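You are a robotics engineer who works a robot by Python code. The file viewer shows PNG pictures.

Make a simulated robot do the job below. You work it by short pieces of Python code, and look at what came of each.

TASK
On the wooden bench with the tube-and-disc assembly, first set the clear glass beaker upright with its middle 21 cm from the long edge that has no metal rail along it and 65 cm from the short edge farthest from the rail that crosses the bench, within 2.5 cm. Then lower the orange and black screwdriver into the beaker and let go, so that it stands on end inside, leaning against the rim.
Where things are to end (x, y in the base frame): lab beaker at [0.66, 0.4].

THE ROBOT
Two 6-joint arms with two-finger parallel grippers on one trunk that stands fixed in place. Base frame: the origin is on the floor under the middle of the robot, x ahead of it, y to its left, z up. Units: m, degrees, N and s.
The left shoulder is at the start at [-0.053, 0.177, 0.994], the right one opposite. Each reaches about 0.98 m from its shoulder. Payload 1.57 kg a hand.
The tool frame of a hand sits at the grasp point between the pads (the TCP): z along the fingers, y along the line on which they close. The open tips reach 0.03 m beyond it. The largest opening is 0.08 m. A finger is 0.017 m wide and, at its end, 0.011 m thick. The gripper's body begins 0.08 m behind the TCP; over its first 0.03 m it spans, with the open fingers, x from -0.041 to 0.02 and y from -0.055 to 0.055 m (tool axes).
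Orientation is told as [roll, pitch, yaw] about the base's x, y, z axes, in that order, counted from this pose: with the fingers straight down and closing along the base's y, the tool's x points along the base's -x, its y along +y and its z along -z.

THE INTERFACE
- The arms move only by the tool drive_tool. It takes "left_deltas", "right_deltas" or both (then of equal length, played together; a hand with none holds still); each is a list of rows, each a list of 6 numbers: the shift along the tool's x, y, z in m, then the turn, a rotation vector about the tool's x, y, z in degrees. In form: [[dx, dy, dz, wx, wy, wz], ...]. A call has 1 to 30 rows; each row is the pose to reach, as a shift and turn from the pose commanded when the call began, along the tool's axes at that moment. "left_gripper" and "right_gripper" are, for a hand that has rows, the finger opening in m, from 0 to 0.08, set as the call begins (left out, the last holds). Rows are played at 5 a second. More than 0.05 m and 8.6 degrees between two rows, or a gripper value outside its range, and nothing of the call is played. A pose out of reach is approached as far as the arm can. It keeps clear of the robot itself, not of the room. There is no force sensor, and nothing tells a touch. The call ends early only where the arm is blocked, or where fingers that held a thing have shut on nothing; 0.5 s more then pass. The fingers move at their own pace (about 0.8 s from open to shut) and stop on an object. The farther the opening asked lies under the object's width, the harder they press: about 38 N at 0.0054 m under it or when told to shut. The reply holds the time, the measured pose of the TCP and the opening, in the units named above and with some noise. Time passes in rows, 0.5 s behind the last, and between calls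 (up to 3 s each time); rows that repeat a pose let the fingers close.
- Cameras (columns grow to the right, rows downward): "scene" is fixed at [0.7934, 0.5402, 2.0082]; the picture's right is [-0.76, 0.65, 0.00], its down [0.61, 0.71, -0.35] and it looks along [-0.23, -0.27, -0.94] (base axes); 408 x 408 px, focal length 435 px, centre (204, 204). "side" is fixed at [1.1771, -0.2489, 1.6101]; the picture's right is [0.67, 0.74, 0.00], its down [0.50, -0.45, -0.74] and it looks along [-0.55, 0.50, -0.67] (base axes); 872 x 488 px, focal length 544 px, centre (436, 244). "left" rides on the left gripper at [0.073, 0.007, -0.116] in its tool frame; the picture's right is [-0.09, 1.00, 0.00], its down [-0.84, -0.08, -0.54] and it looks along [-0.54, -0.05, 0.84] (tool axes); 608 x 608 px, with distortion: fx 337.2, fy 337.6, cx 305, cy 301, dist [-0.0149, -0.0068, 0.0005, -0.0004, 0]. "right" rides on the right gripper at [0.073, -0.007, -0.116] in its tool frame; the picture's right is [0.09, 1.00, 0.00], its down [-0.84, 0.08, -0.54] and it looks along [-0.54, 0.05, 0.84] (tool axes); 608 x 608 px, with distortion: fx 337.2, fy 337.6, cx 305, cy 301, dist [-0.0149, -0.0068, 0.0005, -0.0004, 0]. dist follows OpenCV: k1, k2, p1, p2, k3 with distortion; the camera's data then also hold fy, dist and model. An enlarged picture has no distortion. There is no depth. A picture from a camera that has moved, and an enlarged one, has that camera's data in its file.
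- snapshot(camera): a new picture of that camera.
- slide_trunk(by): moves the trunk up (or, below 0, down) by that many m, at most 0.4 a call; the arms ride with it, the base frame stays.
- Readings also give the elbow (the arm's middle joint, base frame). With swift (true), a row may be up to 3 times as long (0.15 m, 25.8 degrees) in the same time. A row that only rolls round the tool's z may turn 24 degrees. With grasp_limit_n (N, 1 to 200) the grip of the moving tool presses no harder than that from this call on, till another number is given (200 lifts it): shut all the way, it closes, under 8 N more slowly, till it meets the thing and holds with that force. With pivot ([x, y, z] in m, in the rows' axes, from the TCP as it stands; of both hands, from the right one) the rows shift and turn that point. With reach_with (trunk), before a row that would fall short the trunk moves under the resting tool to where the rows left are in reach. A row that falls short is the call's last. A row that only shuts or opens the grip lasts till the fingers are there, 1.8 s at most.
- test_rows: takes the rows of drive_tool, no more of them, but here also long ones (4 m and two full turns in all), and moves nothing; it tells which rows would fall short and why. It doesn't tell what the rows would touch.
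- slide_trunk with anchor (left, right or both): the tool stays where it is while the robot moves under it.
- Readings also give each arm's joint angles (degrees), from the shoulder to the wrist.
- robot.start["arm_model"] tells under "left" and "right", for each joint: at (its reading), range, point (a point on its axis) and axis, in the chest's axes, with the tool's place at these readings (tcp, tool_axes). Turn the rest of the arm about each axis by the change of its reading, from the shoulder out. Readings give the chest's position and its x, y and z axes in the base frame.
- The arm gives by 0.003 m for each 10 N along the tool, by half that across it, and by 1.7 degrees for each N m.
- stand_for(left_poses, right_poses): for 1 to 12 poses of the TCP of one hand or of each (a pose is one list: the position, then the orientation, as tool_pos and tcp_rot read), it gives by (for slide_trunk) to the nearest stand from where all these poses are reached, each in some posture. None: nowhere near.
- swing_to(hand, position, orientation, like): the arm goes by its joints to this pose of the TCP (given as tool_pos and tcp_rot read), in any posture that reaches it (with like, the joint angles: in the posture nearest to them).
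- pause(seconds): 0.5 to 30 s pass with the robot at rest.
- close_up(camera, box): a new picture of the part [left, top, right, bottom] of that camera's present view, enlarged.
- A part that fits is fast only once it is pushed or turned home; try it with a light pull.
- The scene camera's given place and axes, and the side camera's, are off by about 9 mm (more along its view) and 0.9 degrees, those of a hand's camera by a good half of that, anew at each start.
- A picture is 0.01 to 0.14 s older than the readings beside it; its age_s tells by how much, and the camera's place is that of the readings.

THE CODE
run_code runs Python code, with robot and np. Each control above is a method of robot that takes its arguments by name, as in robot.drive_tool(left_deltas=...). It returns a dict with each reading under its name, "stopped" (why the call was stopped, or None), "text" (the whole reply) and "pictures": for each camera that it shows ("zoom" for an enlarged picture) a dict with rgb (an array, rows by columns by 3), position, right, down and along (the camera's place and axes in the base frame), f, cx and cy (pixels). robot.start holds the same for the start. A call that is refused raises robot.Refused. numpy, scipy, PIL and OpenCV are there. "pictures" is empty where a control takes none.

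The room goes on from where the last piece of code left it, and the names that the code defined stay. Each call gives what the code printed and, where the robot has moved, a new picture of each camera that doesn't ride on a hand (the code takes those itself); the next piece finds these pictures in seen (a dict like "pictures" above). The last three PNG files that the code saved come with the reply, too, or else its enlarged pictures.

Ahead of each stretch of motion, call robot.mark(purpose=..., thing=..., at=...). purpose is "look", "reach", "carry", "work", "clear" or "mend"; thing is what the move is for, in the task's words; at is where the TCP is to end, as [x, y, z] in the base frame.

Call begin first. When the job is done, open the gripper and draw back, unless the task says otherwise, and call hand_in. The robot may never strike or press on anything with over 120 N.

Request:
begin()

```text
The code runs in /workdir/runs/start0.
time: 0.0
left_tool_pos: [0.3316, 0.4064, 1.1725]
left_tcp_rot: [0.0, 0.0, 0.1]
left_gripper_width: 0.0798
left_joint angles: [35.0, -0.1, 0.0, 70.8, 4.7, 83.4, -35.3]
left_elbow: [-0.0087, 0.1749, 1.3367]
right_tool_pos: [0.4078, 0.0718, 1.2622]
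right_tcp_rot: [0.0, -0.1, 0.1]
right_gripper_width: 0.0797
right_joint angles: [-32.7, 26.6, 0.0, 40.8, -4.4, 83.2, 32.9]
right_elbow: [0.1182, -0.0946, 1.2796]
trunk travel left (down, up): [-0.277, 0.051]
chest position: [-0.0831, -0.0011, 1.0]
chest axes: [[0.9901, 0.0004, -0.1402], [-0.0004, 1.0, 0.0], [0.1402, 0.0001, 0.9901]]
at 0 s; pictures: scene, side
```

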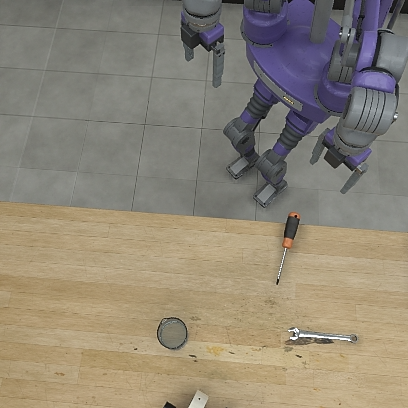

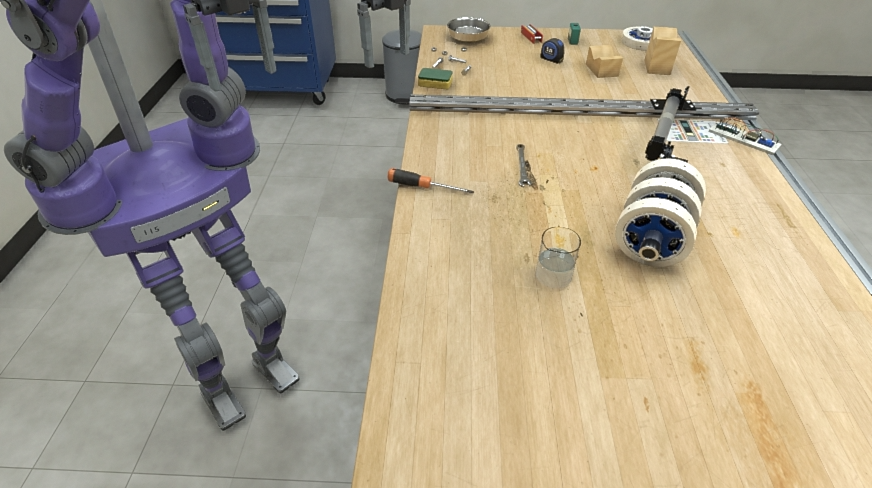

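```python
import numpy as np, json
from PIL import Image
s=robot.start
print({k:v for k,v in s.items() if k not in('pictures',)})
for c,p in s['pictures'].items():
    print(c,{k:v for k,v in p.items() if k!='rgb'})
L=robot.snapshot(camera='left'); R=robot.snapshot(camera='right')
print(L['text'])
for r in (L,R):
    for c,p in r['pictures'].items():
        print(c,{k:v for k,v in p.items() if k!='rgb'})
        Image.fromarray(p['rgb']).save(c+'0.png')
```

```text
{'stopped': None, 'text': 'time: 0.0\nleft_tool_pos: [0.3316, 0.4064, 1.1725]\nleft_tcp_rot: [0.0, 0.0, 0.1]\nleft_gripper_width: 0.0798\nleft_joint angles: [35.0, -0.1, 0.0, 70.8, 4.7, 83.4, -35.3]\nleft_elbow: [-0.0087, 0.1749, 1.3367]\nright_tool_pos: [0.4078, 0.0718, 1.2622]\nright_tcp_rot: [0.0, -0.1, 0.1]\nright_gripper_width: 0.0797\nright_joint angles: [-32.7, 26.6, 0.0, 40.8, -4.4, 83.2, 32.9]\nright_elbow: [0.1182, -0.0946, 1.2796]\ntrunk travel left (down, up): [-0.277, 0.051]\nchest position: [-0.0831, -0.0011, 1.0]\nchest axes: [[0.9901, 0.0004, -0.1402], [-0.0004, 1.0, 0.0], [0.1402, 0.0001, 0.9901]]', 'time': 0.0, 'left_tool_pos': [0.3316, 0.4064, 1.1725], 'left_tcp_rot': [0.0, 0.0, 0.1], 'left_gripper_width': 0.0798, 'left_joint angles': [35.0, -0.1, 0.0, 70.8, 4.7, 83.4, -35.3], 'left_elbow': [-0.0087, 0.1749, 1.3367], 'right_tool_pos': [0.4078, 0.0718, 1.2622], 'right_tcp_rot': [0.0, -0.1, 0.1], 'right_gripper_width': 0.0797, 'right_joint angles': [-32.7, 26.6, 0.0, 40.8, -4.4, 83.2, 32.9], 'right_elbow': [0.1182, -0.0946, 1.2796], 'trunk travel left (down, up)': [-0.277, 0.051], 'chest position': [-0.0831, -0.0011, 1.0], 'chest axes': [[0.9901, 0.0004, -0.1402], [-0.0004, 1.0, 0.0], [0.1402, 0.0001, 0.9901]], 'arm_model': {'left': {'at': [35.03, -0.11, 0.0, 70.83, 4.65, 83.41, -35.27], 'range':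 [[-129.0, 129.0], [-52.0, 84.0], [0.0, 0.0], [28.0, 167.0], [-164.0, 164.0], [-115.0, 115.0], [-172.0, 172.0]], 'point': [[0.03, 0.1766, -0.1619], [0.03, 0.1766, 0.0], [0.0298, 0.1765, 0.103], [0.0295, 0.1762, 0.3432], [0.2745, 0.3479, 0.4472], [0.3564, 0.4053, 0.4472], [0.3655, 0.4053, 0.3829]], 'axis': [[0.0, 0.0, 1.0], [0.0, 0.0, 0.0], [0.0, 0.0, 0.0], [0.0, 0.0, 0.0], [-0.8189, -0.574, 0.0], [-0.5721, 0.8162, -0.0811], [-0.1402, 0.0, 0.9901]], 'slides': [False, False, False, False, False, False, False], 'tcp': [0.3873, 0.4053, 0.2294], 'tool_axes': [[-0.9901, -0.0005, -0.1402], [-0.0005, 1.0, -0.0001], [0.1402, 0.0, -0.9901]]}, 'right': {'at': [-32.66, 26.57, 0.0, 40.77, -4.37, 83.21, 32.9], 'range': [[-129.0, 129.0], [-52.0, 84.0], [0.0, 0.0], [28.0, 167.0], [-164.0, 164.0], [-115.0, 115.0], [-172.0, 172.0]], 'point': [[0.03, -0.1766, -0.1619], [0.03, -0.1766, 0.0], [0.0688, -0.1517, 0.0921], [0.1592, -0.0937, 0.307], [0.3334, 0.0179, 0.5469], [0.4176, 0.0719, 0.5469], [0.4267, 0.0719, 0.4825]], 'axis': [[0.0, 0.0, -1.0], [0.0, 0.0, 0.0], [0.0, 0.0, 0.0], [0.0, 0.0, 0.0], [0.8419, 0.5397, 0.0], [-0.5381, 0.8394, -0.0763], [0.1404, 0.0, -0.9901]], 'slides': [False, False, False, False, False, False, False], 'tcp': [0.4484, 0.0719, 0.3291], 'tool_axes': [[-0.9901, -0.0004, -0.1404], [-0.0003, 1.0, 0.0], [0.1404, 0.0, -0.9901]]}}}
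scene {'position': array([0.7934, 0.5402, 2.0082]), 'right': array([-0.7623,  0.6472,  0.    ]), 'down': array([ 0.6055,  0.7131, -0.3533]), 'along': array([-0.2287, -0.2693, -0.9355]), 'f': 435.1, 'cx': 204.0, 'cy': 204.0, 'age_s': 0.129}
right {'position': array([0.3344, 0.0651, 1.3785]), 'right': array([-9.320e-02,  9.957e-01, -8.000e-04]), 'down': array([0.8371, 0.0788, 0.5413]), 'along': array([ 0.5391,  0.0497, -0.8408]), 'f': 337.2, 'cx': 305.0, 'cy': 301.0, 'fy': 337.6, 'dist': array([-0.0149, -0.0068,  0.0005, -0.0004,  0.    ]), 'model': 'radial', 'age_s': 0.123}
left {'position': array([0.2599, 0.4125, 1.2876]), 'right': array([9.090e-02, 9.958e-01, 5.000e-04]), 'down': array([ 0.8371, -0.0766,  0.5417]), 'along': array([ 0.5395, -0.0489, -0.8406]), 'f': 337.2, 'cx': 305.0, 'cy': 301.0, 'fy': 337.6, 'dist': array([-0.0149, -0.0068,  0.0005, -0.0004,  0.    ]), 'model': 'radial', 'age_s': 0.104}
side {'position': array([ 1.1771, -0.2489,  1.6101]), 'right': array([0.6731, 0.7396, 0.    ]), 'down': array([ 0.498 , -0.4532, -0.7394]), 'along': array([-0.5468,  0.4976, -0.6733]), 'f': 544.3, 'cx': 436.0, 'cy': 244.0, 'age_s': 0.132}
taken
left {'position': array([0.2599, 0.4125, 1.2876]), 'right': array([9.090e-02, 9.958e-01, 5.000e-04]), 'down': array([ 0.8371, -0.0766,  0.5417]), 'along': array([ 0.5395, -0.0489, -0.8406]), 'f': 337.2, 'cx': 305.0, 'cy': 301.0, 'fy': 337.6, 'dist': array([-0.0149, -0.0068,  0.0005, -0.0004,  0.    ]), 'model': 'radial', 'age_s': 0.104}
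right {'position': array([0.3344, 0.0651, 1.3785]), 'right': array([-9.320e-02,  9.957e-01, -8.000e-04]), 'down': array([0.8371, 0.0788, 0.5413]), 'along': array([ 0.5391,  0.0497, -0.8408]), 'f': 337.2, 'cx': 305.0, 'cy': 301.0, 'fy': 337.6, 'dist': array([-0.0149, -0.0068,  0.0005, -0.0004,  0.    ]), 'model': 'radial', 'age_s': 0.123}
at 0 s; pictures: left0.png, right0.png
```

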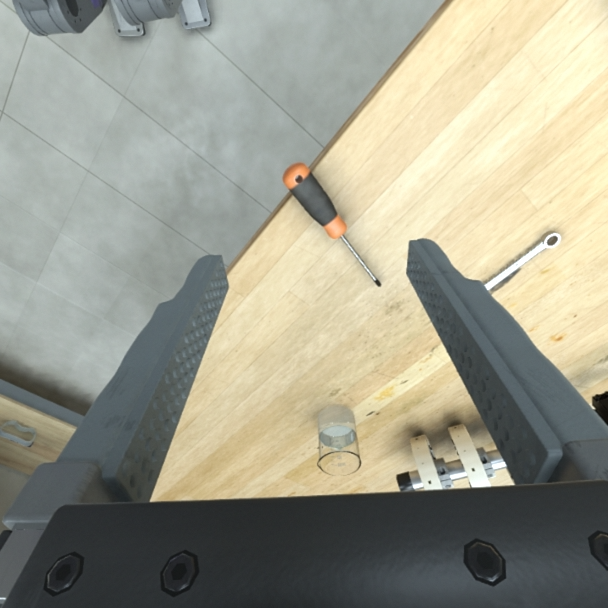

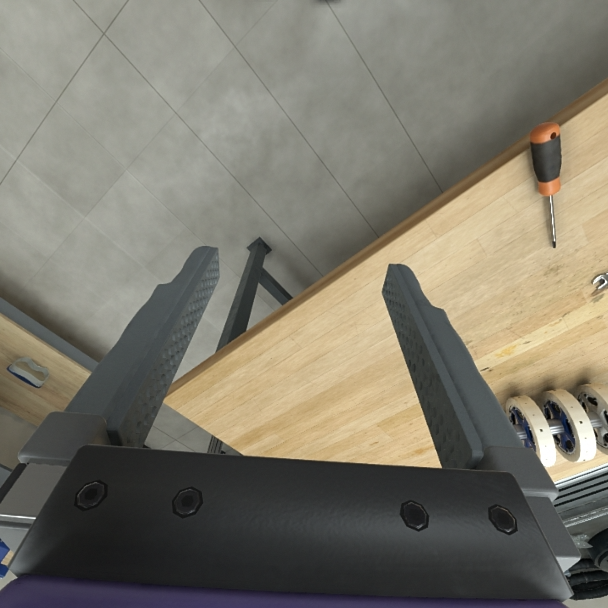

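```python
import cv2
from scipy.spatial.transform import Rotation as Rot
def zoom(cam,box,name=None):
    r=robot.close_up(camera=cam,box=box)
    p=r['pictures']['zoom']
    if name: Image.fromarray(p['rgb']).save(name)
    print(name,p['rgb'].shape,{k:v for k,v in p.items() if k in('f','cx','cy','fy','model')})
    return p
def ray(p,u,v):
    if 'dist' in p and p.get('dist') is not None:
        K=np.array([[p['f'],0,p['cx']],[0,p.get('fy',p['f']),p['cy']],[0,0,1.]])
        x,y=cv2.undistortPoints(np.array([[[u,v]]],float),K,np.array(p['dist']))[0,0]
    else:
        x=(u-p['cx'])/p['f']; y=(v-p['cy'])/p.get('fy',p['f'])
    d=np.array(p['right'])*x+np.array(p['down'])*y+np.array(p['along'])
    return np.array(p['position']),d/np.linalg.norm(d)
def onz(p,u,v,z):
    o,d=ray(p,u,v); return o+d*(z-o[2])/d[2]
def proj(p,X):
    X=np.array(X)-p['position']; z=X@p['along']; x=X@p['right']/z; y=X@p['down']/z
    if p.get('dist') is not None:
        k1,k2,p1,p2,k3=p['dist']; r2=x*x+y*y; f=1+k1*r2+k2*r2*r2+k3*r2**3
        x,y=x*f+2*p1*x*y+p2*(r2+2*x*x), y*f+p1*(r2+2*y*y)+2*p2*x*y
    return np.array([p['cx']+p['f']*x,p['cy']+p.get('fy',p['f'])*y]).T
def tri(obs):
    A=np.zeros((3,3));b=np.zeros(3);rs=[ray(*o) for o in obs]
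    for o,d in rs:
        M=np.eye(3)-np.outer(d,d);A+=M;b+=M@o
    X=np.linalg.solve(A,b)
    return X,[round(float(np.linalg.norm(np.cross(X-o,d))),4) for o,d in rs]
P0=dict(s['pictures'])
zb_side=zoom('side',[510,210,610,310],'zb_side.png')
zb_scene=zoom('scene',[137,298,207,368],'zb_scene.png')
zb_left=zoom('left',[288,388,392,492],'zb_left.png')
```

```text
zb_side.png (488, 872, 3) {'f': 2655.9, 'cx': -169.1, 'cy': 165.9}
zb_scene.png (408, 408, 3) {'f': 2536.1, 'cx': 390.5, 'cy': -547.9}
zb_left.png (608, 608, 3) {'f': 1951.9, 'cx': 99.6, 'cy': -503.2}
at 0 s; pictures: zb_side.png, zb_scene.png, zb_left.png
```

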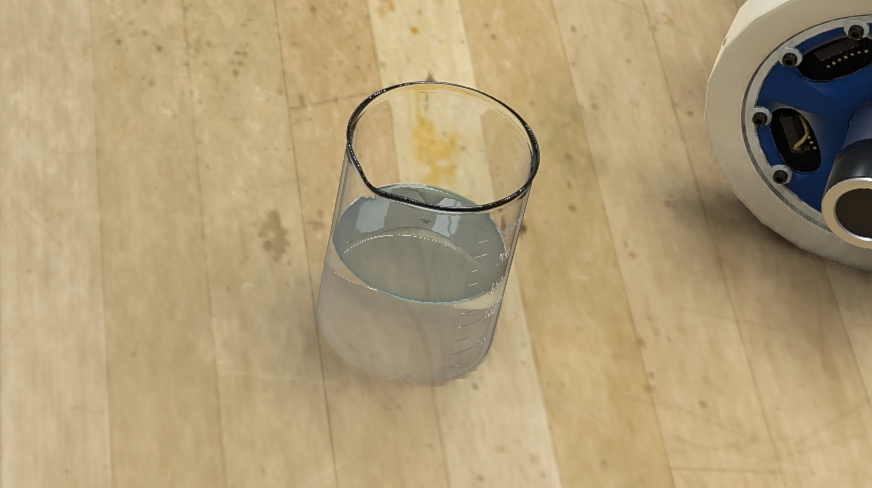

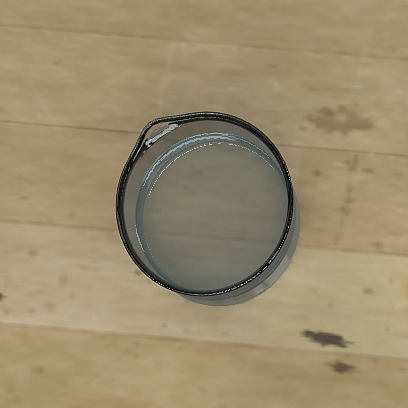

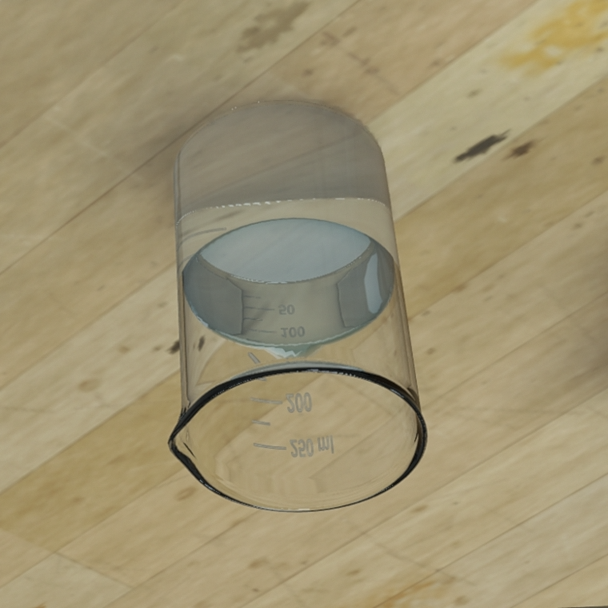

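```python
zs_side=zoom('side',[378,150,488,212],'zs_side.png')
zs_scene=zoom('scene',[245,205,331,291],'zs_scene.png')
zs_left=zoom('left',[262,155,402,295],'zs_left.png')
```

```text
zs_side.png (488, 872, 3) {'f': 4283.8, 'cx': 459.6, 'cy': 739.9}
zs_scene.png (408, 408, 3) {'f': 2064.3, 'cx': -194.5, 'cy': -4.7}
zs_left.png (608, 608, 3) {'f': 1457.4, 'cx': 186.3, 'cy': 633.7}
at 0 s; pictures: zs_side.png, zs_scene.png, zs_left.png
```

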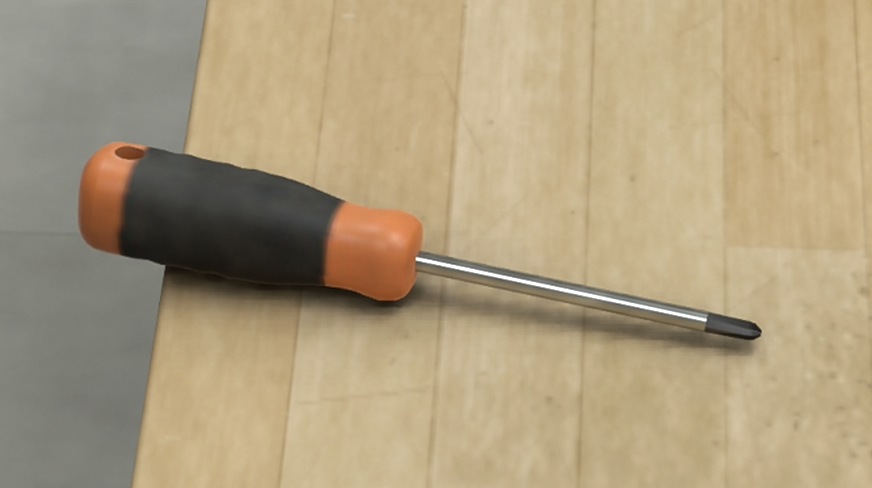

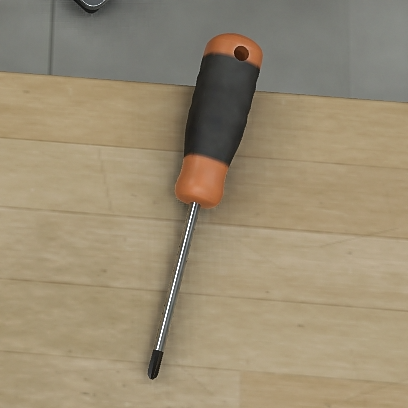

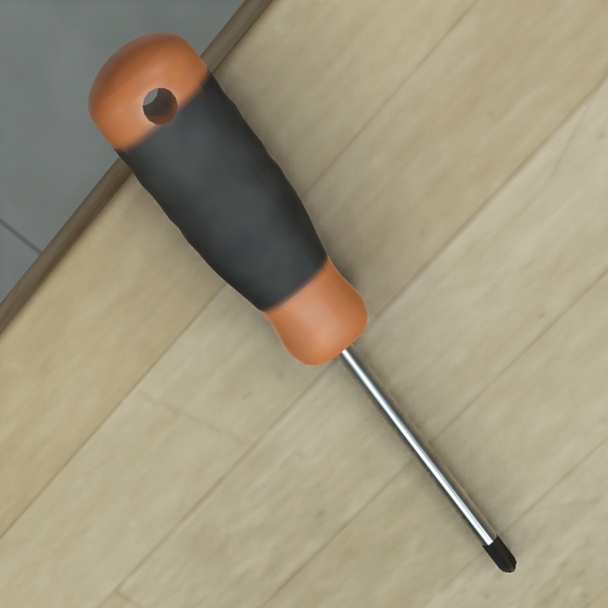

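```python
zs_right=zoom('right',[468,115,608,255],'zs_right.png')
zc_right=zoom('right',[140,340,260,460],'zc_right.png')
```

```text
zs_right.png (608, 608, 3) {'f': 1383.0, 'cx': -671.9, 'cy': 791.2}
zc_right.png (608, 608, 3) {'f': 1691.7, 'cx': 833.6, 'cy': -195.1}
at 0 s; pictures: zs_right.png, zc_right.png
```

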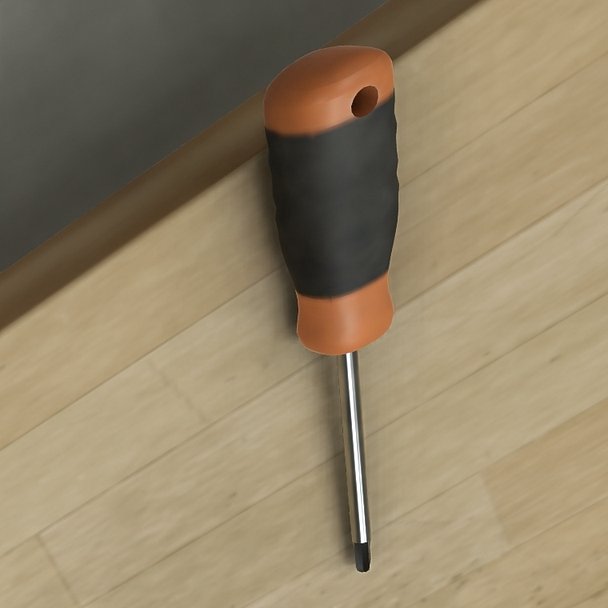

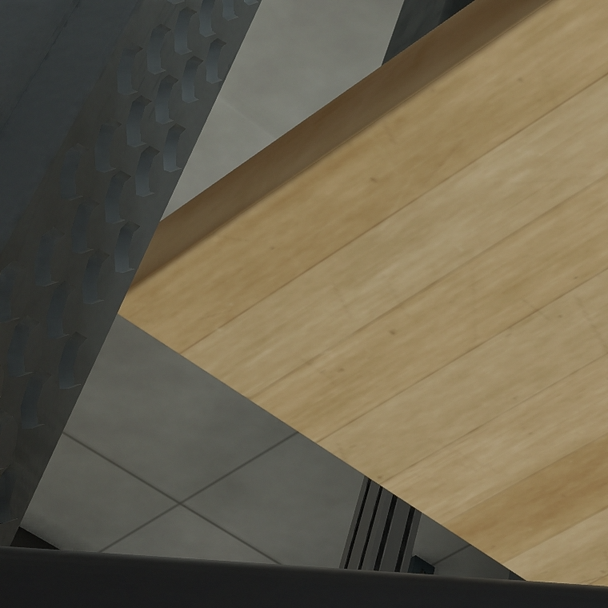

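```python
np.set_printoptions(precision=4,suppress=True)
F={
'tip':[(zs_side,762,331),(zs_scene,152,380),(zs_left,513,572),(zs_right,364,573)],
'blk':[(zs_side,707,322),(zs_scene,158,351),(zs_left,491,541),(zs_right,362,543)],
'hole':[(zs_side,130,152),(zs_scene,241,53),(zs_left,160,106),(zs_right,365,101)],
'neck':[(zs_side,417,262),(zs_scene,196,203),(zs_left,344,349),(zs_right,348,350)],
'rim':[(zb_side,443,146),(zb_scene,205,204),(zb_left,303,440)],
'stain':[(zb_scene,326,339),(zb_left,482,148)],
'spout':[(zb_side,375,192),(zb_scene,148,121),(zb_left,169,443)],
'grey':[(zb_side,274,236),(zb_scene,340,118),(zb_left,272,28)],
}
for k,o in F.items():
    print(k,*tri(o))
    if len(o)==4: print('   hands',*tri(o[2:]),' fixed',*tri(o[:2]))
```

```text
tip [0.5127 0.4967 0.8673] [0.0172, 0.0121, 0.0029, 0.0074]
   hands [0.5209 0.5009 0.8611] [0.0018, 0.0018]  fixed [0.5012 0.5015 0.8515] [0.0122, 0.0122]
blk [0.4996 0.488  0.8684] [0.0177, 0.0114, 0.0036, 0.0078]
   hands [0.5082 0.4933 0.8615] [0.002, 0.002]  fixed [0.4876 0.492  0.8521] [0.012, 0.012]
hole [0.3494 0.3961 0.8901] [0.0167, 0.0109, 0.0015, 0.0077]
   hands [0.3539 0.3982 0.8875] [0.0034, 0.0034]  fixed [0.3374 0.3979 0.8781] [0.0121, 0.0121]
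neck [0.427  0.4415 0.8731] [0.0183, 0.0109, 0.0037, 0.0086]
   hands [0.4342 0.4461 0.8672] [0.0028, 0.0028]  fixed [0.4131 0.4443 0.8566] [0.0118, 0.0118]
rim [0.795  0.4234 0.9553] [0.0133, 0.0114, 0.0065]
stain [0.797  0.4955 0.8631] [0.0055, 0.0055]
spout [0.7933 0.3842 0.9552] [0.0123, 0.0103, 0.0063]
grey [0.7279 0.4237 0.8605] [0.0142, 0.0115, 0.0065]
at 0 s; pictures: none, as the robot has not moved
```

```python
def qzoom(cam,box):
    return robot.close_up(camera=cam,box=box)['pictures']['zoom']
X0,X1,Y0,Y1,RES=0.1,1.3,-0.3,1.1,0.001
def grid(z):
    xs=np.arange(X0,X1,RES); ys=np.arange(Y1,Y0,-RES)
    gx,gy=np.meshgrid(xs,ys)
    return np.stack([gx,gy,np.full_like(gx,z)],-1)
def ortho(ps,z):
    G=grid(z); out=np.zeros(G.shape,np.uint8)
    for p in ps:
        uv=proj(p,G.reshape(-1,3)).reshape(G.shape[:2]+(2,)).astype(np.float32)
        dep=(G-p['position'])@p['along']
        h,w=p['rgb'].shape[:2]
        m=(uv[...,0]>1)&(uv[...,0]<w-2)&(uv[...,1]>1)&(uv[...,1]<h-2)&(dep>0)
        im=cv2.remap(p['rgb'],uv[...,0]-0.5,uv[...,1]-0.5,cv2.INTER_LINEAR)
        out[m]=im[m]
    return out
T={}
T['scene']=[qzoom('scene',[x,y,x+140,y+140]) for x in (0,134,268) for y in (190,268)]
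T['side']=[qzoom('side',[x,y,x+270,y+151]) for x in (340,600) for y in (100,225,337)]
T['left']=[qzoom('left',[x,y,x+250,y+250]) for x in (130,358) for y in (20,260)]
T['right']=[qzoom('right',[x,y,x+230,y+230]) for x in (155,378) for y in (70,250)]
O={c:ortho(T[c],0.85) for c in T}
Image.fromarray(np.vstack([np.hstack([O['scene'],O['side']]),np.hstack([O['left'],O['right']])])).resize((1200,1400)).save('ortho.png')
```

```text
at 0 s; pictures: ortho.png
```

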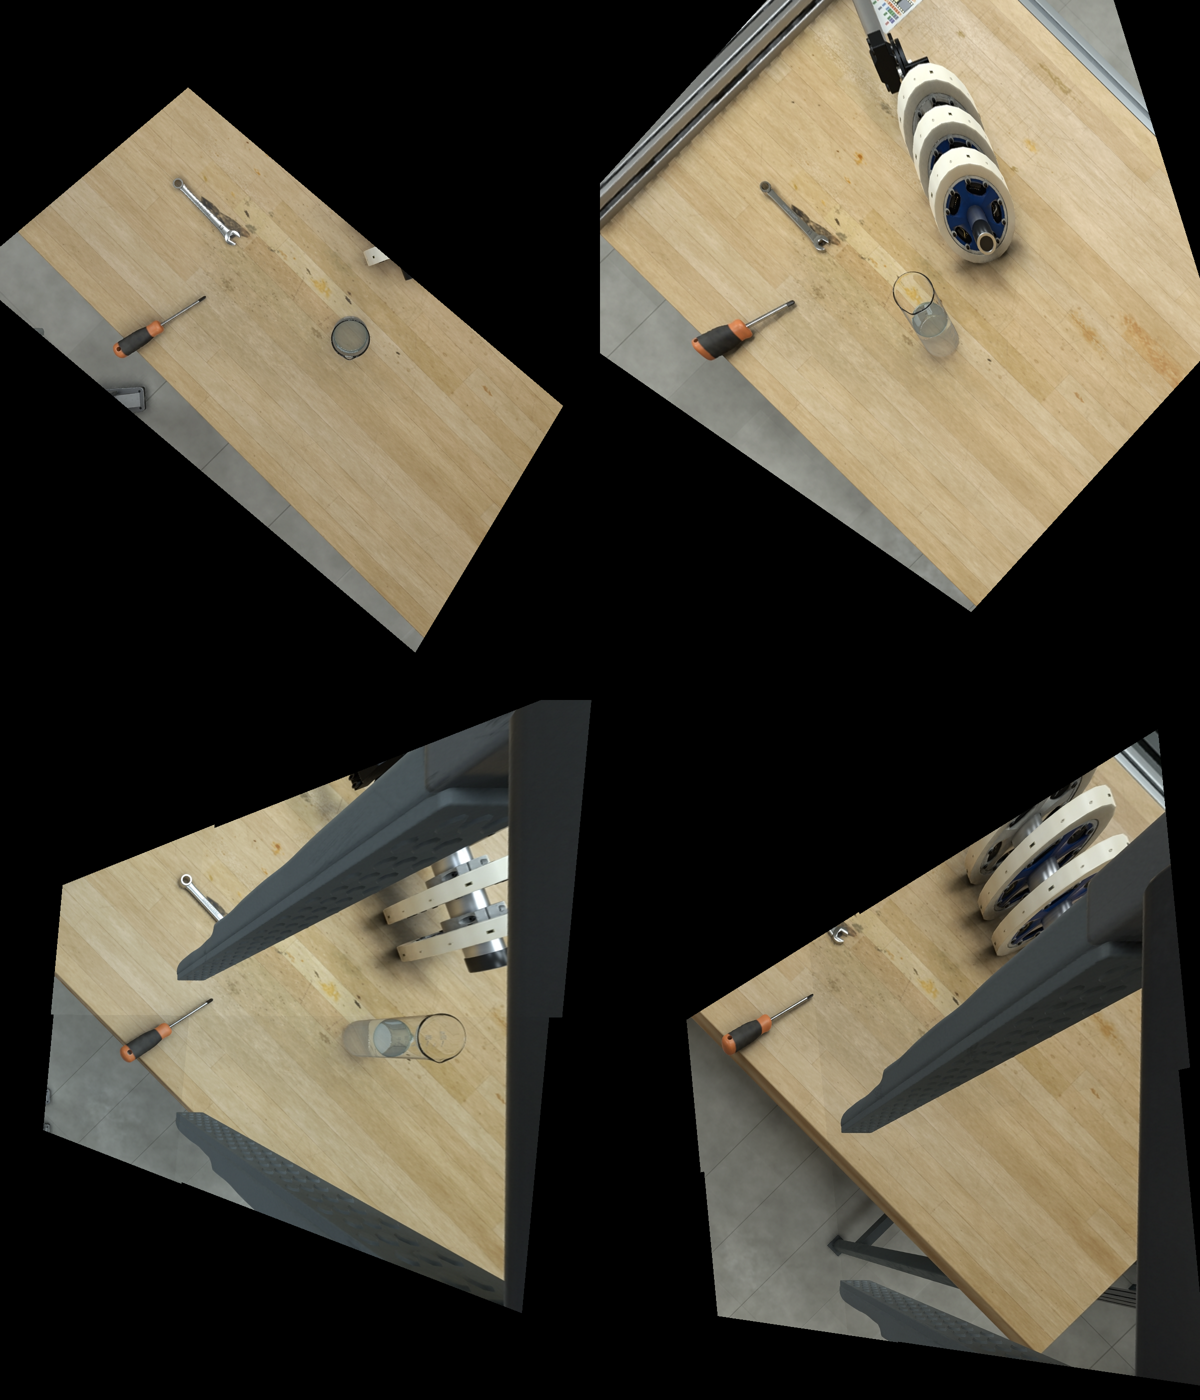

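```python
def hp(im):
    g=cv2.cvtColor(im,cv2.COLOR_RGB2GRAY).astype(np.float32)
    return cv2.GaussianBlur(g,(0,0),1.0)-cv2.GaussianBlur(g,(0,0),6)
def woodmask(im):
    r,g,b=[im[...,i].astype(int) for i in range(3)]
    m=((r>110)&(r-b>18)&(r-g<50)).astype(np.uint8)
    return cv2.morphologyEx(m,cv2.MORPH_CLOSE,np.ones((7,7),np.uint8))
def match(A,B,h=30,sr=45,step=30,thr=0.55):
    a,b=hp(A),hp(B); ma,mb=woodmask(A),woodmask(B); out=[]
    for y in range(h+sr,a.shape[0]-h-sr,step):
        for x in range(h+sr,a.shape[1]-h-sr,step):
            if ma[y-h-8:y+h+8,x-h-8:x+h+8].mean()<0.995: continue
            if mb[y-h:y+h,x-h:x+h].mean()<0.7: continue
            r=cv2.matchTemplate(b[y-h-sr:y+h+sr,x-h-sr:x+h+sr],a[y-h:y+h,x-h:x+h],cv2.TM_CCOEFF_NORMED)
            _,mx,_,(i,j)=cv2.minMaxLoc(r)
            if mx<thr or i in(0,2*sr) or j in(0,2*sr): continue
            x2,y2=x+i-sr,y+j-sr
            if mb[y2-h-8:y2+h+8,x2-h-8:x2+h+8].mean()<0.995: continue
            out.append((x,y,x2,y2,mx))
    out=np.array(out)
    if len(out)>8:
        H,inl=cv2.findHomography(out[:,:2],out[:,2:4],cv2.RANSAC,1.5)
        print(len(out),inl.sum()); out=out[inl[:,0]>0]
    return out
def g2w(x,y,z=0.85): return np.array([X0+x*RES,Y1-y*RES,z])
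M={}
for a,b in [('scene','side'),('scene','left'),('scene','right'),('side','left'),('side','right'),('left','right')]:
    M[a,b]=match(O[a],O[b]); m=M[a,b]
    print(a,b,len(m),(m[:,2:4]-m[:,:2]).mean(0) if len(m) else None)
zf1=zoom('scene',[170,20,240,90],'zf1.png')
zf2=zoom('scene',[303,128,373,198],'zf2.png')
zf3=zoom('side',[180,0,430,140],'zf3.png')
```

```text
312 304
scene side 304 [-17.9704  14.9474]
221 215
scene left 215 [14.4465 11.414 ]
211 209
scene right 209 [12.5742  5.7368]
207 204
side left 204 [32.5882 -3.8235]
187 185
side right 185 [29.9946 -9.2811]
131 130
left right 130 [-4.5923 -9.4   ]
zf1.png (408, 408, 3) {'f': 2536.1, 'cx': 198.2, 'cy': 1072.5}
zf2.png (408, 408, 3) {'f': 2536.1, 'cx': -577.0, 'cy': 443.0}
zf3.png (488, 872, 3) {'f': 1897.1, 'cx': 892.6, 'cy': 850.5}
at 0 s; pictures: zf1.png, zf2.png, zf3.png
```

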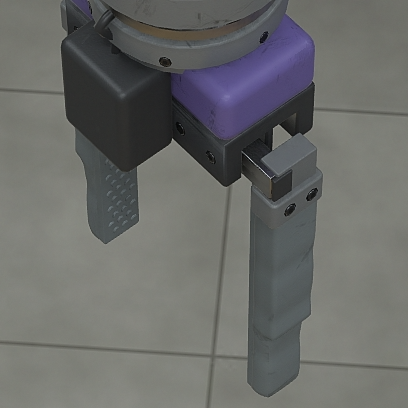

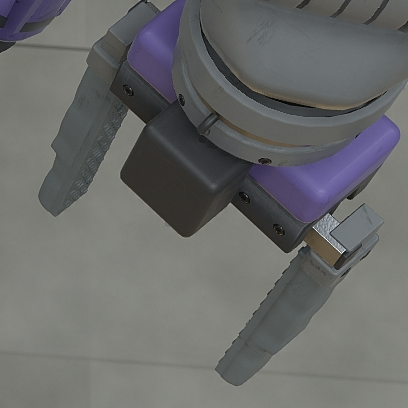

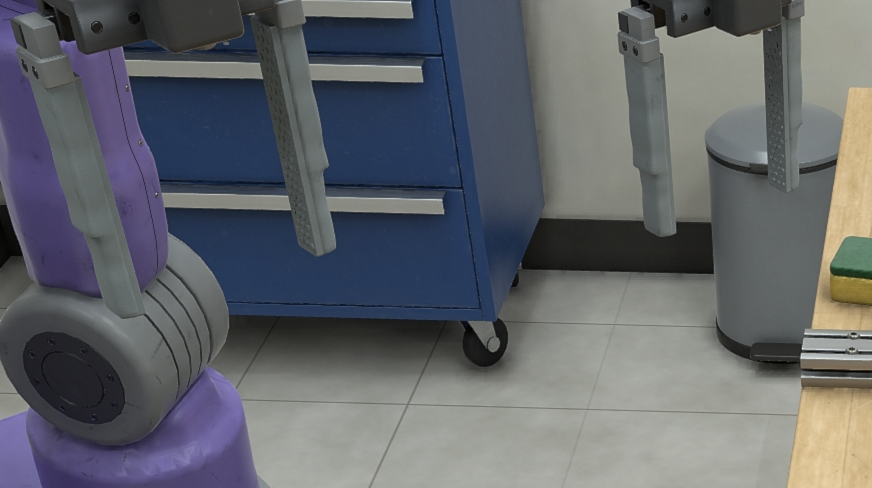

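```python
from scipy.optimize import least_squares
R0=np.diag([-1.,1,-1])
def rotm(rpy): return Rot.from_euler('xyz',rpy,degrees=True).as_matrix()@R0
def rpy(Rm): return Rot.from_matrix(Rm@R0.T).as_euler('xyz',degrees=True)
cams=['scene','side','left','right']
def corr(p,d):
    A=np.stack([p['right'],p['down'],p['along']],1)
    U,_,Vt=np.linalg.svd(A);A=U@Vt
    q=dict(p); q['position']=np.array(p['position'])+A@d[:3]
    B=A@Rot.from_rotvec(d[3:6]).as_matrix()
    q['right'],q['down'],q['along']=B.T
    return q
def camdirs(p,W):
    A=np.stack([p['right'],p['down'],p['along']],1); return (W-p['position'])@A
def hit(p,D,z):
    A=np.stack([p['right'],p['down'],p['along']],1); d=D@A.T
    return p['position']+d*((z-p['position'][2])/d[:,2:3])
MD={}
for (a,b),m in M.items():
    MD[a,b]=(camdirs(P0[a],np.array([g2w(*r[:2]) for r in m])),camdirs(P0[b],np.array([g2w(*r[2:4]) for r in m])))
def ftip(h,sg,st=s): return np.array(st[h+'_tool_pos'])+rotm(st[h+'_tcp_rot'])@np.array([0,sg*0.0455,0.03])
FT=[('side',zf3,ftip('right',-1),(125,310)),('side',zf3,ftip('right',1),(317,247)),('side',zf3,ftip('left',-1),(661,231)),('side',zf3,ftip('left',1),(785,186)),
('scene',zf1,ftip('right',-1),(113,226)),('scene',zf1,ftip('right',1),(273,379)),('scene',zf2,ftip('left',-1),(60,198)),('scene',zf2,ftip('left',1),(238,368))]
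def res(x,pr=False):
    D={c:x[6*i:6*i+6] for i,c in enumerate(cams)}; z=x[24]; r=[]
    C={c:corr(P0[c],D[c]) for c in cams}
    for (a,b),(da,db) in MD.items():
        e=(hit(C[a],da,z)-hit(C[b],db,z))[:,:2]
        if pr: print(a,b,e.std(0),e.mean(0))
        r.append(e.ravel()/0.0015)
    for c,p,X,uv in FT:
        e=proj(corr(p,D[c]),X)-uv
        if pr: print(c,e,proj(p,X)-uv)
        r.append(e/3)
    for c in cams:
        k=1 if c in('scene','side') else 0.55
        r.append(D[c][:3]/(k*np.array([.005,.005,.009])));r.append(D[c][3:]/(k*np.radians(.55)))
    return np.concatenate(r)
sol=least_squares(res,np.r_[np.zeros(24),0.85],x_scale=0.01)
res(sol.x,True)
D={c:sol.x[6*i:6*i+6] for i,c in enumerate(cams)}; ZT=sol.x[24]
for c in cams: print(c,D[c][:3],np.degrees(D[c][3:]))
print(ZT,np.sqrt(np.diag(np.linalg.inv(sol.jac.T@sol.jac))))
def camof(p):
    return min(cams,key=lambda c:np.linalg.norm(P0[c]['position']-p['position']))
FX={}
for k,o in F.items():
    FX[k],e=tri([(corr(p,D[camof(p)]),u,v) for p,u,v in o]); print(k,FX[k],e)
```

```text
scene side [0.0003 0.0003] [-0. -0.]
scene left [0.0004 0.0004] [ 0. -0.]
scene right [0.0003 0.0003] [0. 0.]
side left [0.0004 0.0003] [ 0. -0.]
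side right [0.0003 0.0003] [-0.  0.]
left right [0.0003 0.0003] [ 0. -0.]
side [2.4443 2.0004] [33.5152  6.9797]
side [0.0815 2.44  ] [29.0544  6.7792]
side [-0.329  -0.6605] [24.3512  2.1359]
side [-1.9626  0.1285] [21.9244  2.3902]
scene [-1.0183  1.064 ] [-17.9844 -20.7077]
scene [-2.5813  1.2345] [-19.4266 -19.5009]
scene [ 2.9447 -1.2947] [-16.1566 -22.3056]
scene [ 2.1545 -2.798 ] [-18.6348 -24.3164]
scene [0.0001 0.0033 0.0037] [ 0.6826 -0.3739 -0.0472]
side [ 0.0062 -0.0004  0.0004] [-0.0581  0.4515 -0.1405]
left [-0.0046 -0.0018  0.0102] [-0.0285  0.181  -0.4423]
right [ 0.0024 -0.0029 -0.0029] [ 0.0374 -0.3063 -0.4928]
0.8597413053133958 [0.0015 0.0018 0.0023 0.0016 0.0013 0.0019 0.002  0.0011 0.0024 0.0004
 0.0015 0.0014 0.0008 0.001  0.0007 0.0005 0.0012 0.0017 0.0008 0.001
 0.0007 0.0005 0.0013 0.0017 0.0013]
tip [0.5135 0.4941 0.8658] [0.0003, 0.0004, 0.0003, 0.0004]
blk [0.5005 0.4853 0.8671] [0.0007, 0.0004, 0.0008, 0.0008]
hole [0.3514 0.393  0.8914] [0.0003, 0.0003, 0.0002, 0.0002]
neck [0.4283 0.4386 0.873 ] [0.0017, 0.0012, 0.0013, 0.0013]
rim [0.7981 0.4216 0.9537] [0.0, 0.0001, 0.0001]
stain [0.7935 0.4877 0.8598] [0.0001, 0.0001]
spout [0.7963 0.3826 0.9539] [0.0009, 0.0011, 0.0004]
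grey [0.7309 0.4214 0.8602] [0.0004, 0.0006, 0.0005]
at 0 s; pictures: none, as the robot has not moved
```

```python
def C(p,c=None): return corr(p,D[c or camof(p)])
e=[onz(C(zs_side),207,0,ZT),onz(C(zs_side),133,487,ZT),onz(C(zs_scene),0,72,ZT),onz(C(zs_scene),408,102,ZT),onz(C(P0['side']),353,487,ZT),onz(C(zc_right),128,291,ZT),onz(C(zc_right),548,2,ZT)]
e=np.array(e)[:,:2]; print(e)
c0=e.mean(0); u=np.linalg.svd(e-c0)[2][0]; u*=np.sign(u[1]); n=np.array([u[1],-u[0]])
print(u,n,(e-c0)@n,np.degrees(np.arctan2(n[1],n[0])))
sh=np.array([onz(C(zc_right),120,315,ZT),onz(C(zc_right),523,578,ZT),onz(C(zc_right),320,443,ZT)])[:,:2]
print(sh,(sh-c0)@u)
corner=c0+u*((sh-c0)@u).mean(); print('corner',corner,'target',corner+0.65*u+0.21*n)
# rim
for p,pts in [(zb_scene,[(116,210),(294,204),(205,297),(210,112),(269,268),(142,268),(268,138),(147,119)]),(zb_side,[(540,155),(430,81),(455,212),(346,135)])]:
    W=np.array([onz(C(p),a,b,0.954) for a,b in pts]); print(np.linalg.norm(W[:,:2]-FX['rim'][:2],axis=1))
# body silhouettes
def dist_axis(p,u_,v_,c):
    o,d=ray(C(p),u_,v_); nn=np.cross(d,[0,0,1]); nn/=np.linalg.norm(nn); return (c-o)@nn
print([dist_axis(zb_left,*q,FX['rim']) for q in[(174,185),(387,185),(180,370),(413,370)]],[dist_axis(zb_side,*q,FX['rim']) for q in[(318,300),(500,310),(340,180),(526,210)]])
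# screwdriver
for nm,p,pts in [('scene',zs_scene,[(235,33),(203,56),(262,66),(190,110),(250,112),(184,153),(229,165),(175,190),(223,198),(196,205)]),('left',zs_left,[(128,46),(116,152),(211,72),(180,230),(275,162),(263,311),(329,256),(295,358),(367,312),(342,352)])]:
    W=np.array([onz(C(p),a,b,0.876) for a,b in pts])
    ax=FX['neck'][:2]*0+FX['hole'][:2]-FX['tip'][:2]; ax/=np.linalg.norm(ax)
    print(nm); print(np.c_[W[:,:2],(W[:,:2]-FX['tip'][:2])@ax,(W[:,:2]-FX['tip'][:2])@np.array([-ax[1],ax[0]])])
print(np.degrees(np.arctan2(-ax[1],-ax[0])))
```

```text
[[ 0.2654  0.4937]
 [ 0.4411  0.3192]
 [ 0.455   0.3058]
 [ 0.2863  0.473 ]
 [ 0.8667 -0.1029]
 [ 0.9554 -0.1964]
 [ 0.7672 -0.0088]]
[-0.7077  0.7065] [0.7065 0.7077] [-0.0004  0.0003  0.0007 -0.0002  0.0023 -0.0012 -0.0015] 45.04633900874846
[[ 0.972  -0.2021]
 [ 1.1543 -0.0193]
 [ 1.0547 -0.1171]] [-0.5521 -0.5519 -0.5506]
corner [ 0.967  -0.2063] target [0.6554 0.4016]
[0.0353 0.0356 0.0353 0.0356 0.0357 0.0343 0.0355 0.0408]
[0.0353 0.0367 0.036  0.0357]
[np.float64(-0.03445450570240891), np.float64(0.03418121446025582), np.float64(-0.03470083414468016), np.float64(0.033873937141482346)] [np.float64(0.03451408299309811), np.float64(-0.03422759083809185), np.float64(0.0346113029035519), np.float64(-0.0345075273844204)]
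scene
[[ 0.3395  0.3796  0.2082  0.005 ]
 [ 0.3636  0.3778  0.1887  0.0193]
 [ 0.3419  0.4043  0.1932 -0.0146]
 [ 0.3922  0.3967  0.1545  0.0185]
 [ 0.3668  0.4197  0.1638 -0.0145]
 [ 0.4127  0.413   0.1284  0.0155]
 [ 0.3982  0.4346  0.1293 -0.0105]
 [ 0.4318  0.4254  0.1057  0.015 ]
 [ 0.4144  0.4463  0.1094 -0.0119]
 [ 0.4288  0.4394  0.1008  0.0016]]
left
[[ 0.3391  0.3856  0.2054 -0.0002]
 [ 0.3658  0.3796  0.1859  0.019 ]
 [ 0.3473  0.4067  0.1872 -0.0138]
 [ 0.3885  0.395   0.1585  0.0179]
 [ 0.372   0.4223  0.158  -0.014 ]
 [ 0.4138  0.4168  0.1255  0.0128]
 [ 0.3993  0.4362  0.1276 -0.0113]
 [ 0.4289  0.4253  0.1082  0.0136]
 [ 0.4166  0.4465  0.1074 -0.0109]
 [ 0.4282  0.4391  0.1015  0.0015]]
31.93992397007807
at 0 s; pictures: none, as the robot has not moved
```

```python
def ori(head,tilt,roll=0):
    # fingers point along heading, tilt degrees under the horizontal
    return rotm([0,-(90-tilt),head])@Rot.from_euler('z',roll,degrees=True).as_matrix()
cur=(np.array(s['left_tool_pos']),rotm(s['left_tcp_rot']))
def rows(poses,base=None):
    p0,R_=base or cur
    return [list(map(float,np.r_[R_.T@(p-p0),np.degrees(Rot.from_matrix(R_.T@Rm).as_rotvec())])) for p,Rm in poses]
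def test(poses):
    r=robot.test_rows(left_deltas=rows(poses)); return r['text']
B0=np.array([0.7981,0.4216]); B1=np.array([0.657,0.401])
print(ori(16,35)[:,2])
for t in (30,35,40,45,50):
    print('beaker',t,test([(np.r_[B0,0.915],ori(16,t))]))
for t in (15,20,25,30,35,40):
    print('sd',t,test([(np.array([0.382,0.409,0.882]),ori(32.7,t))]))
for t in (80,85,90,95,100):
    print('ins',t,test([(np.array([0.625,0.391,1.0]),ori(17,t)),(np.array([0.595,0.381,1.11]),ori(17,t))]))
```

```text
[ 0.7874  0.2258 -0.5736]
beaker 30 every row is in reach
beaker 35 every row is in reach
beaker 40 every row is in reach
beaker 45 every row is in reach
beaker 50 every row is in reach
sd 15 left hand would fall short: row 1 (row 1: joint 3 at its end (1 is at the shoulder); short by 0.019 m and 5.0 degrees; the last pose is in reach with the trunk moved by -0.05 m; with reach_with the robot looks for a place from which the rows are in reach)
sd 20 left hand would fall short: row 1 (row 1: joint 3 at its end (1 is at the shoulder); short by 0.009 m and 2.0 degrees; the last pose is in reach with the trunk moved by -0.05 m; with reach_with the robot looks for a place from which the rows are in reach)
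sd 25 every row is in reach
sd 30 every row is in reach
sd 35 every row is in reach
sd 40 every row is in reach
ins 80 every row is in reach
ins 85 every row is in reach
ins 90 left hand would fall short: row 2 (row 2: the arm is stretched; short by 0.076 m and 0.0 degrees; the last pose is in reach with the trunk moved by 0.05 m; with reach_with the robot looks for a place from which the rows are in reach)
ins 95 left hand would fall short: row 1, 2 (row 1: the arm is stretched; short by 0.022 m and 1.0 degrees; the last pose is in reach with the trunk moved by 0.05 m; with reach_with the robot looks for a place from which the rows are in reach)
ins 100 left hand would fall short: row 1, 2 (row 1: the arm is stretched; short by 0.046 m and 3.0 degrees; the last pose is in reach with the trunk moved by 0.05 m; with reach_with the robot looks for a place from which the rows are in reach)
at 0 s; pictures: scene, side
```

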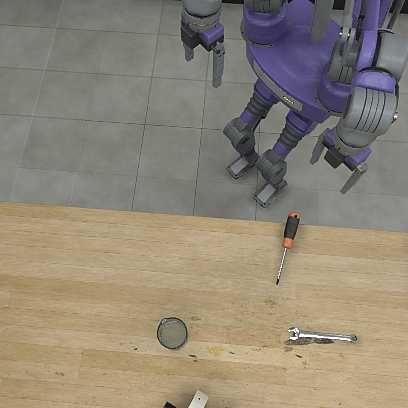

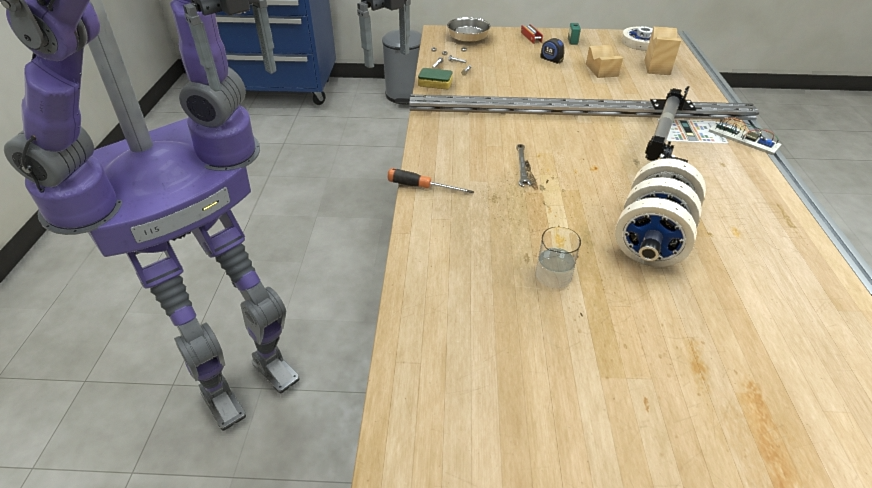

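```python
from scipy.spatial.transform import Slerp
def ease(n):
    t=np.arange(1,n+1)/n; return t*t*(3-2*t)
def bez(pts,t):
    pts=[np.array(p,float) for p in pts]
    while len(pts)>1: pts=[a*(1-t)+b*t for a,b in zip(pts,pts[1:])]
    return pts[0]
def slerp(Ra,Rb,t): return Slerp([0,1],Rot.from_matrix([Ra,Rb]))(float(np.clip(t,0,1))).as_matrix()
def steps(poses):
    q=[cur]+poses
    return max(np.linalg.norm(a[0]-b[0]) for a,b in zip(q,q[1:])),max(np.degrees(Rot.from_matrix(a[1].T@b[1]).magnitude()) for a,b in zip(q,q[1:]))
def go(poses,**kw):
    global cur,last
    last=robot.drive_tool(left_deltas=rows(poses),**kw)
    print({k:last[k] for k in('stopped','time','left_tool_pos','left_tcp_rot','left_gripper_width','left_joint angles','chest position')})
    meas=(np.array(last['left_tool_pos']),rotm(last['left_tcp_rot']))
    print('aim',poses[-1][0],rpy(poses[-1][1]))
    cur=poses[-1] if last['stopped'] is None and np.linalg.norm(meas[0]-poses[-1][0])<0.004 else meas
    return last
Rb=ori(10,40); Gb=np.r_[B0,0.908]; pre=Gb-0.095*Rb[:,2]
path=[(bez([cur[0],pre-0.10*Rb[:,2],pre],t),slerp(cur[1],Rb,t)) for t in ease(20)]
print(steps(path),test(path+[(Gb,Rb),(Gb+[0,0,.03],Rb),(np.r_[B1,0.908],Rb)]))
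assert steps(path)[0]<0.05
robot.mark(purpose='reach',thing='clear glass beaker',at=[float(v) for v in Gb])
go(path,left_gripper=0.08)
pl=robot.snapshot(camera='left')['pictures']['left']; Image.fromarray(pl['rgb']).save('l1.png')
z1=zoom('side',[400,150,640,310],'s1.png')
z2=zoom('scene',[130,260,250,380],'c1.png')
```

```text
(np.float64(0.03768461253162039), np.float64(3.805433381508063)) every row is in reach
{'stopped': None, 'time': 4.4, 'left_tool_pos': [0.7268, 0.4077, 0.9678], 'left_tcp_rot': [-0.1, -50.1, 9.8], 'left_gripper_width': 0.0798, 'left_joint angles': [18.9, 39.1, 0.0, 102.3, 15.7, 33.3, -17.0], 'chest position': [-0.0832, -0.0011, 1.0]}
aim [0.7264 0.409  0.9691] [  0. -50.  10.]
s1.png (488, 872, 3) {'f': 1660.0, 'cx': 179.8, 'cy': 286.7}
c1.png (408, 408, 3) {'f': 1479.4, 'cx': 251.6, 'cy': -190.4}
at 4 s; pictures: scene, side, l1.png, s1.png, c1.png
```

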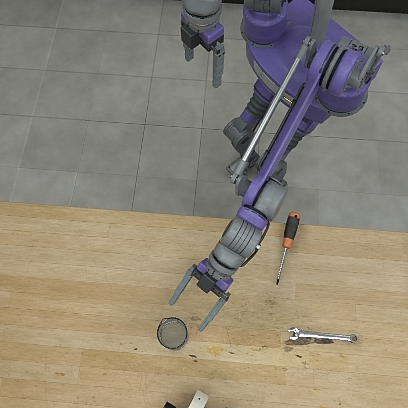

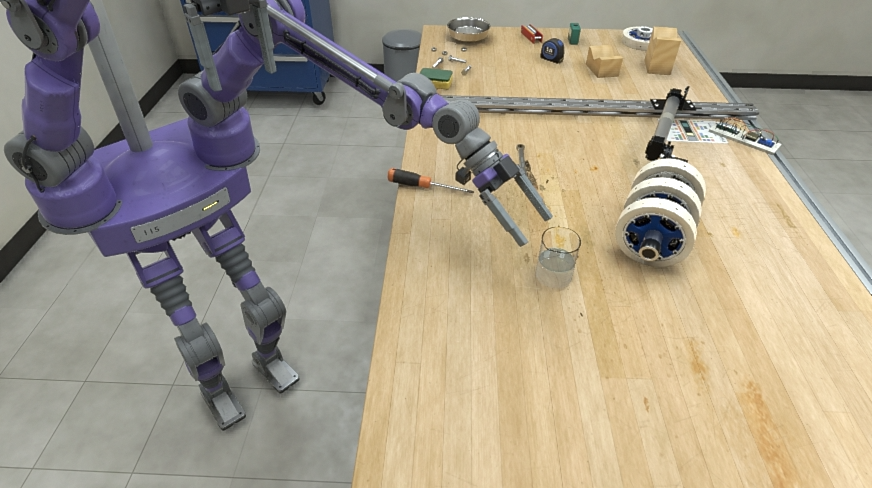

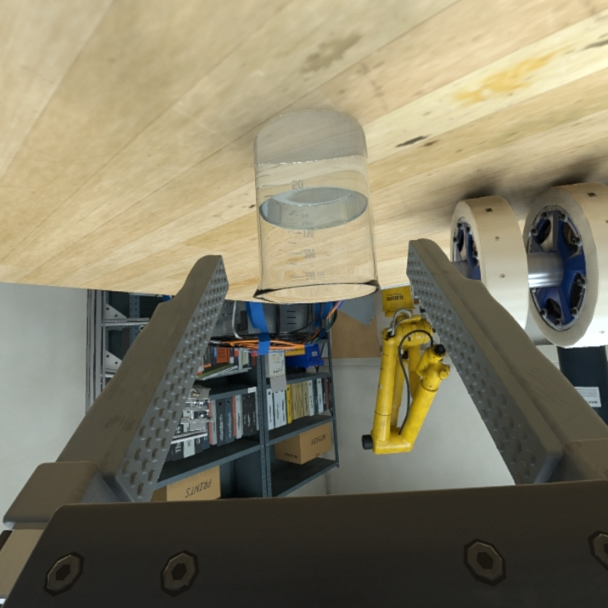

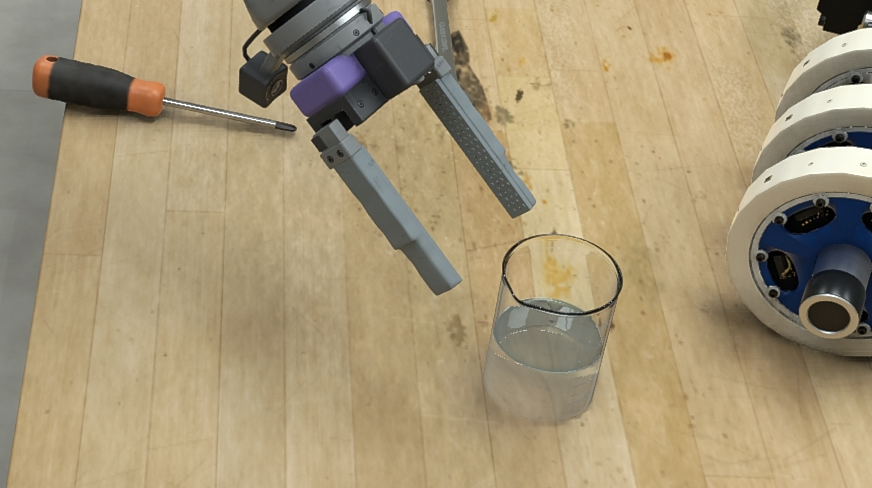

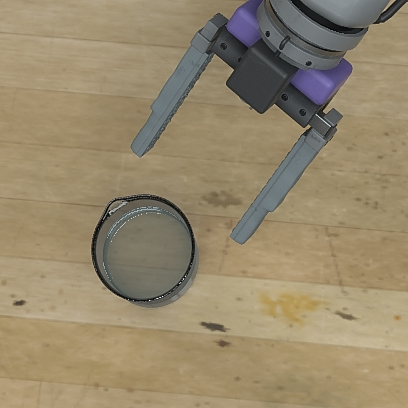

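```python
def circ(c,r,z): 
    a=np.linspace(0,2*np.pi,60); return np.c_[c[0]+r*np.cos(a),c[1]+r*np.sin(a),np.full(60,z)]
def fingers(st):
    p=np.array(st['left_tool_pos']);Rm=rotm(st['left_tcp_rot']);w=st['left_gripper_width']/2;out=[]
    for sg in(-1,1):
        out.append(p+np.array([[-.0085,sg*w,-.05],[-.0085,sg*w,.03],[.0085,sg*w,.03],[.0085,sg*w,-.05]])@Rm.T)
        out.append(p+np.array([[-.0085,sg*w,.03],[-.0085,sg*(w+.011),.03],[.0085,sg*(w+.011),.03],[.0085,sg*w,.03]])@Rm.T)
    return out
def over(p,c,lines,name,k=1):
    im=cv2.resize(p['rgb'],None,fx=k,fy=k,interpolation=cv2.INTER_CUBIC).copy(); q=C(p,c)
    for l in lines:
        cv2.polylines(im,[np.round((proj(q,l)*k-0.5)*16).astype(np.int32)],False,(255,0,0),1,cv2.LINE_AA,4)
    Image.fromarray(im).save(name)
ls=[circ(B0,.0357,.954),circ(B0,.0344,ZT+.004)]+fingers(last)
over(pl,'left',ls,'l1.png',2);over(z1,'side',ls,'s1.png');over(z2,'scene',ls,'c1.png',2)
```

```text
at 4 s; pictures: l1.png, s1.png, c1.png
```

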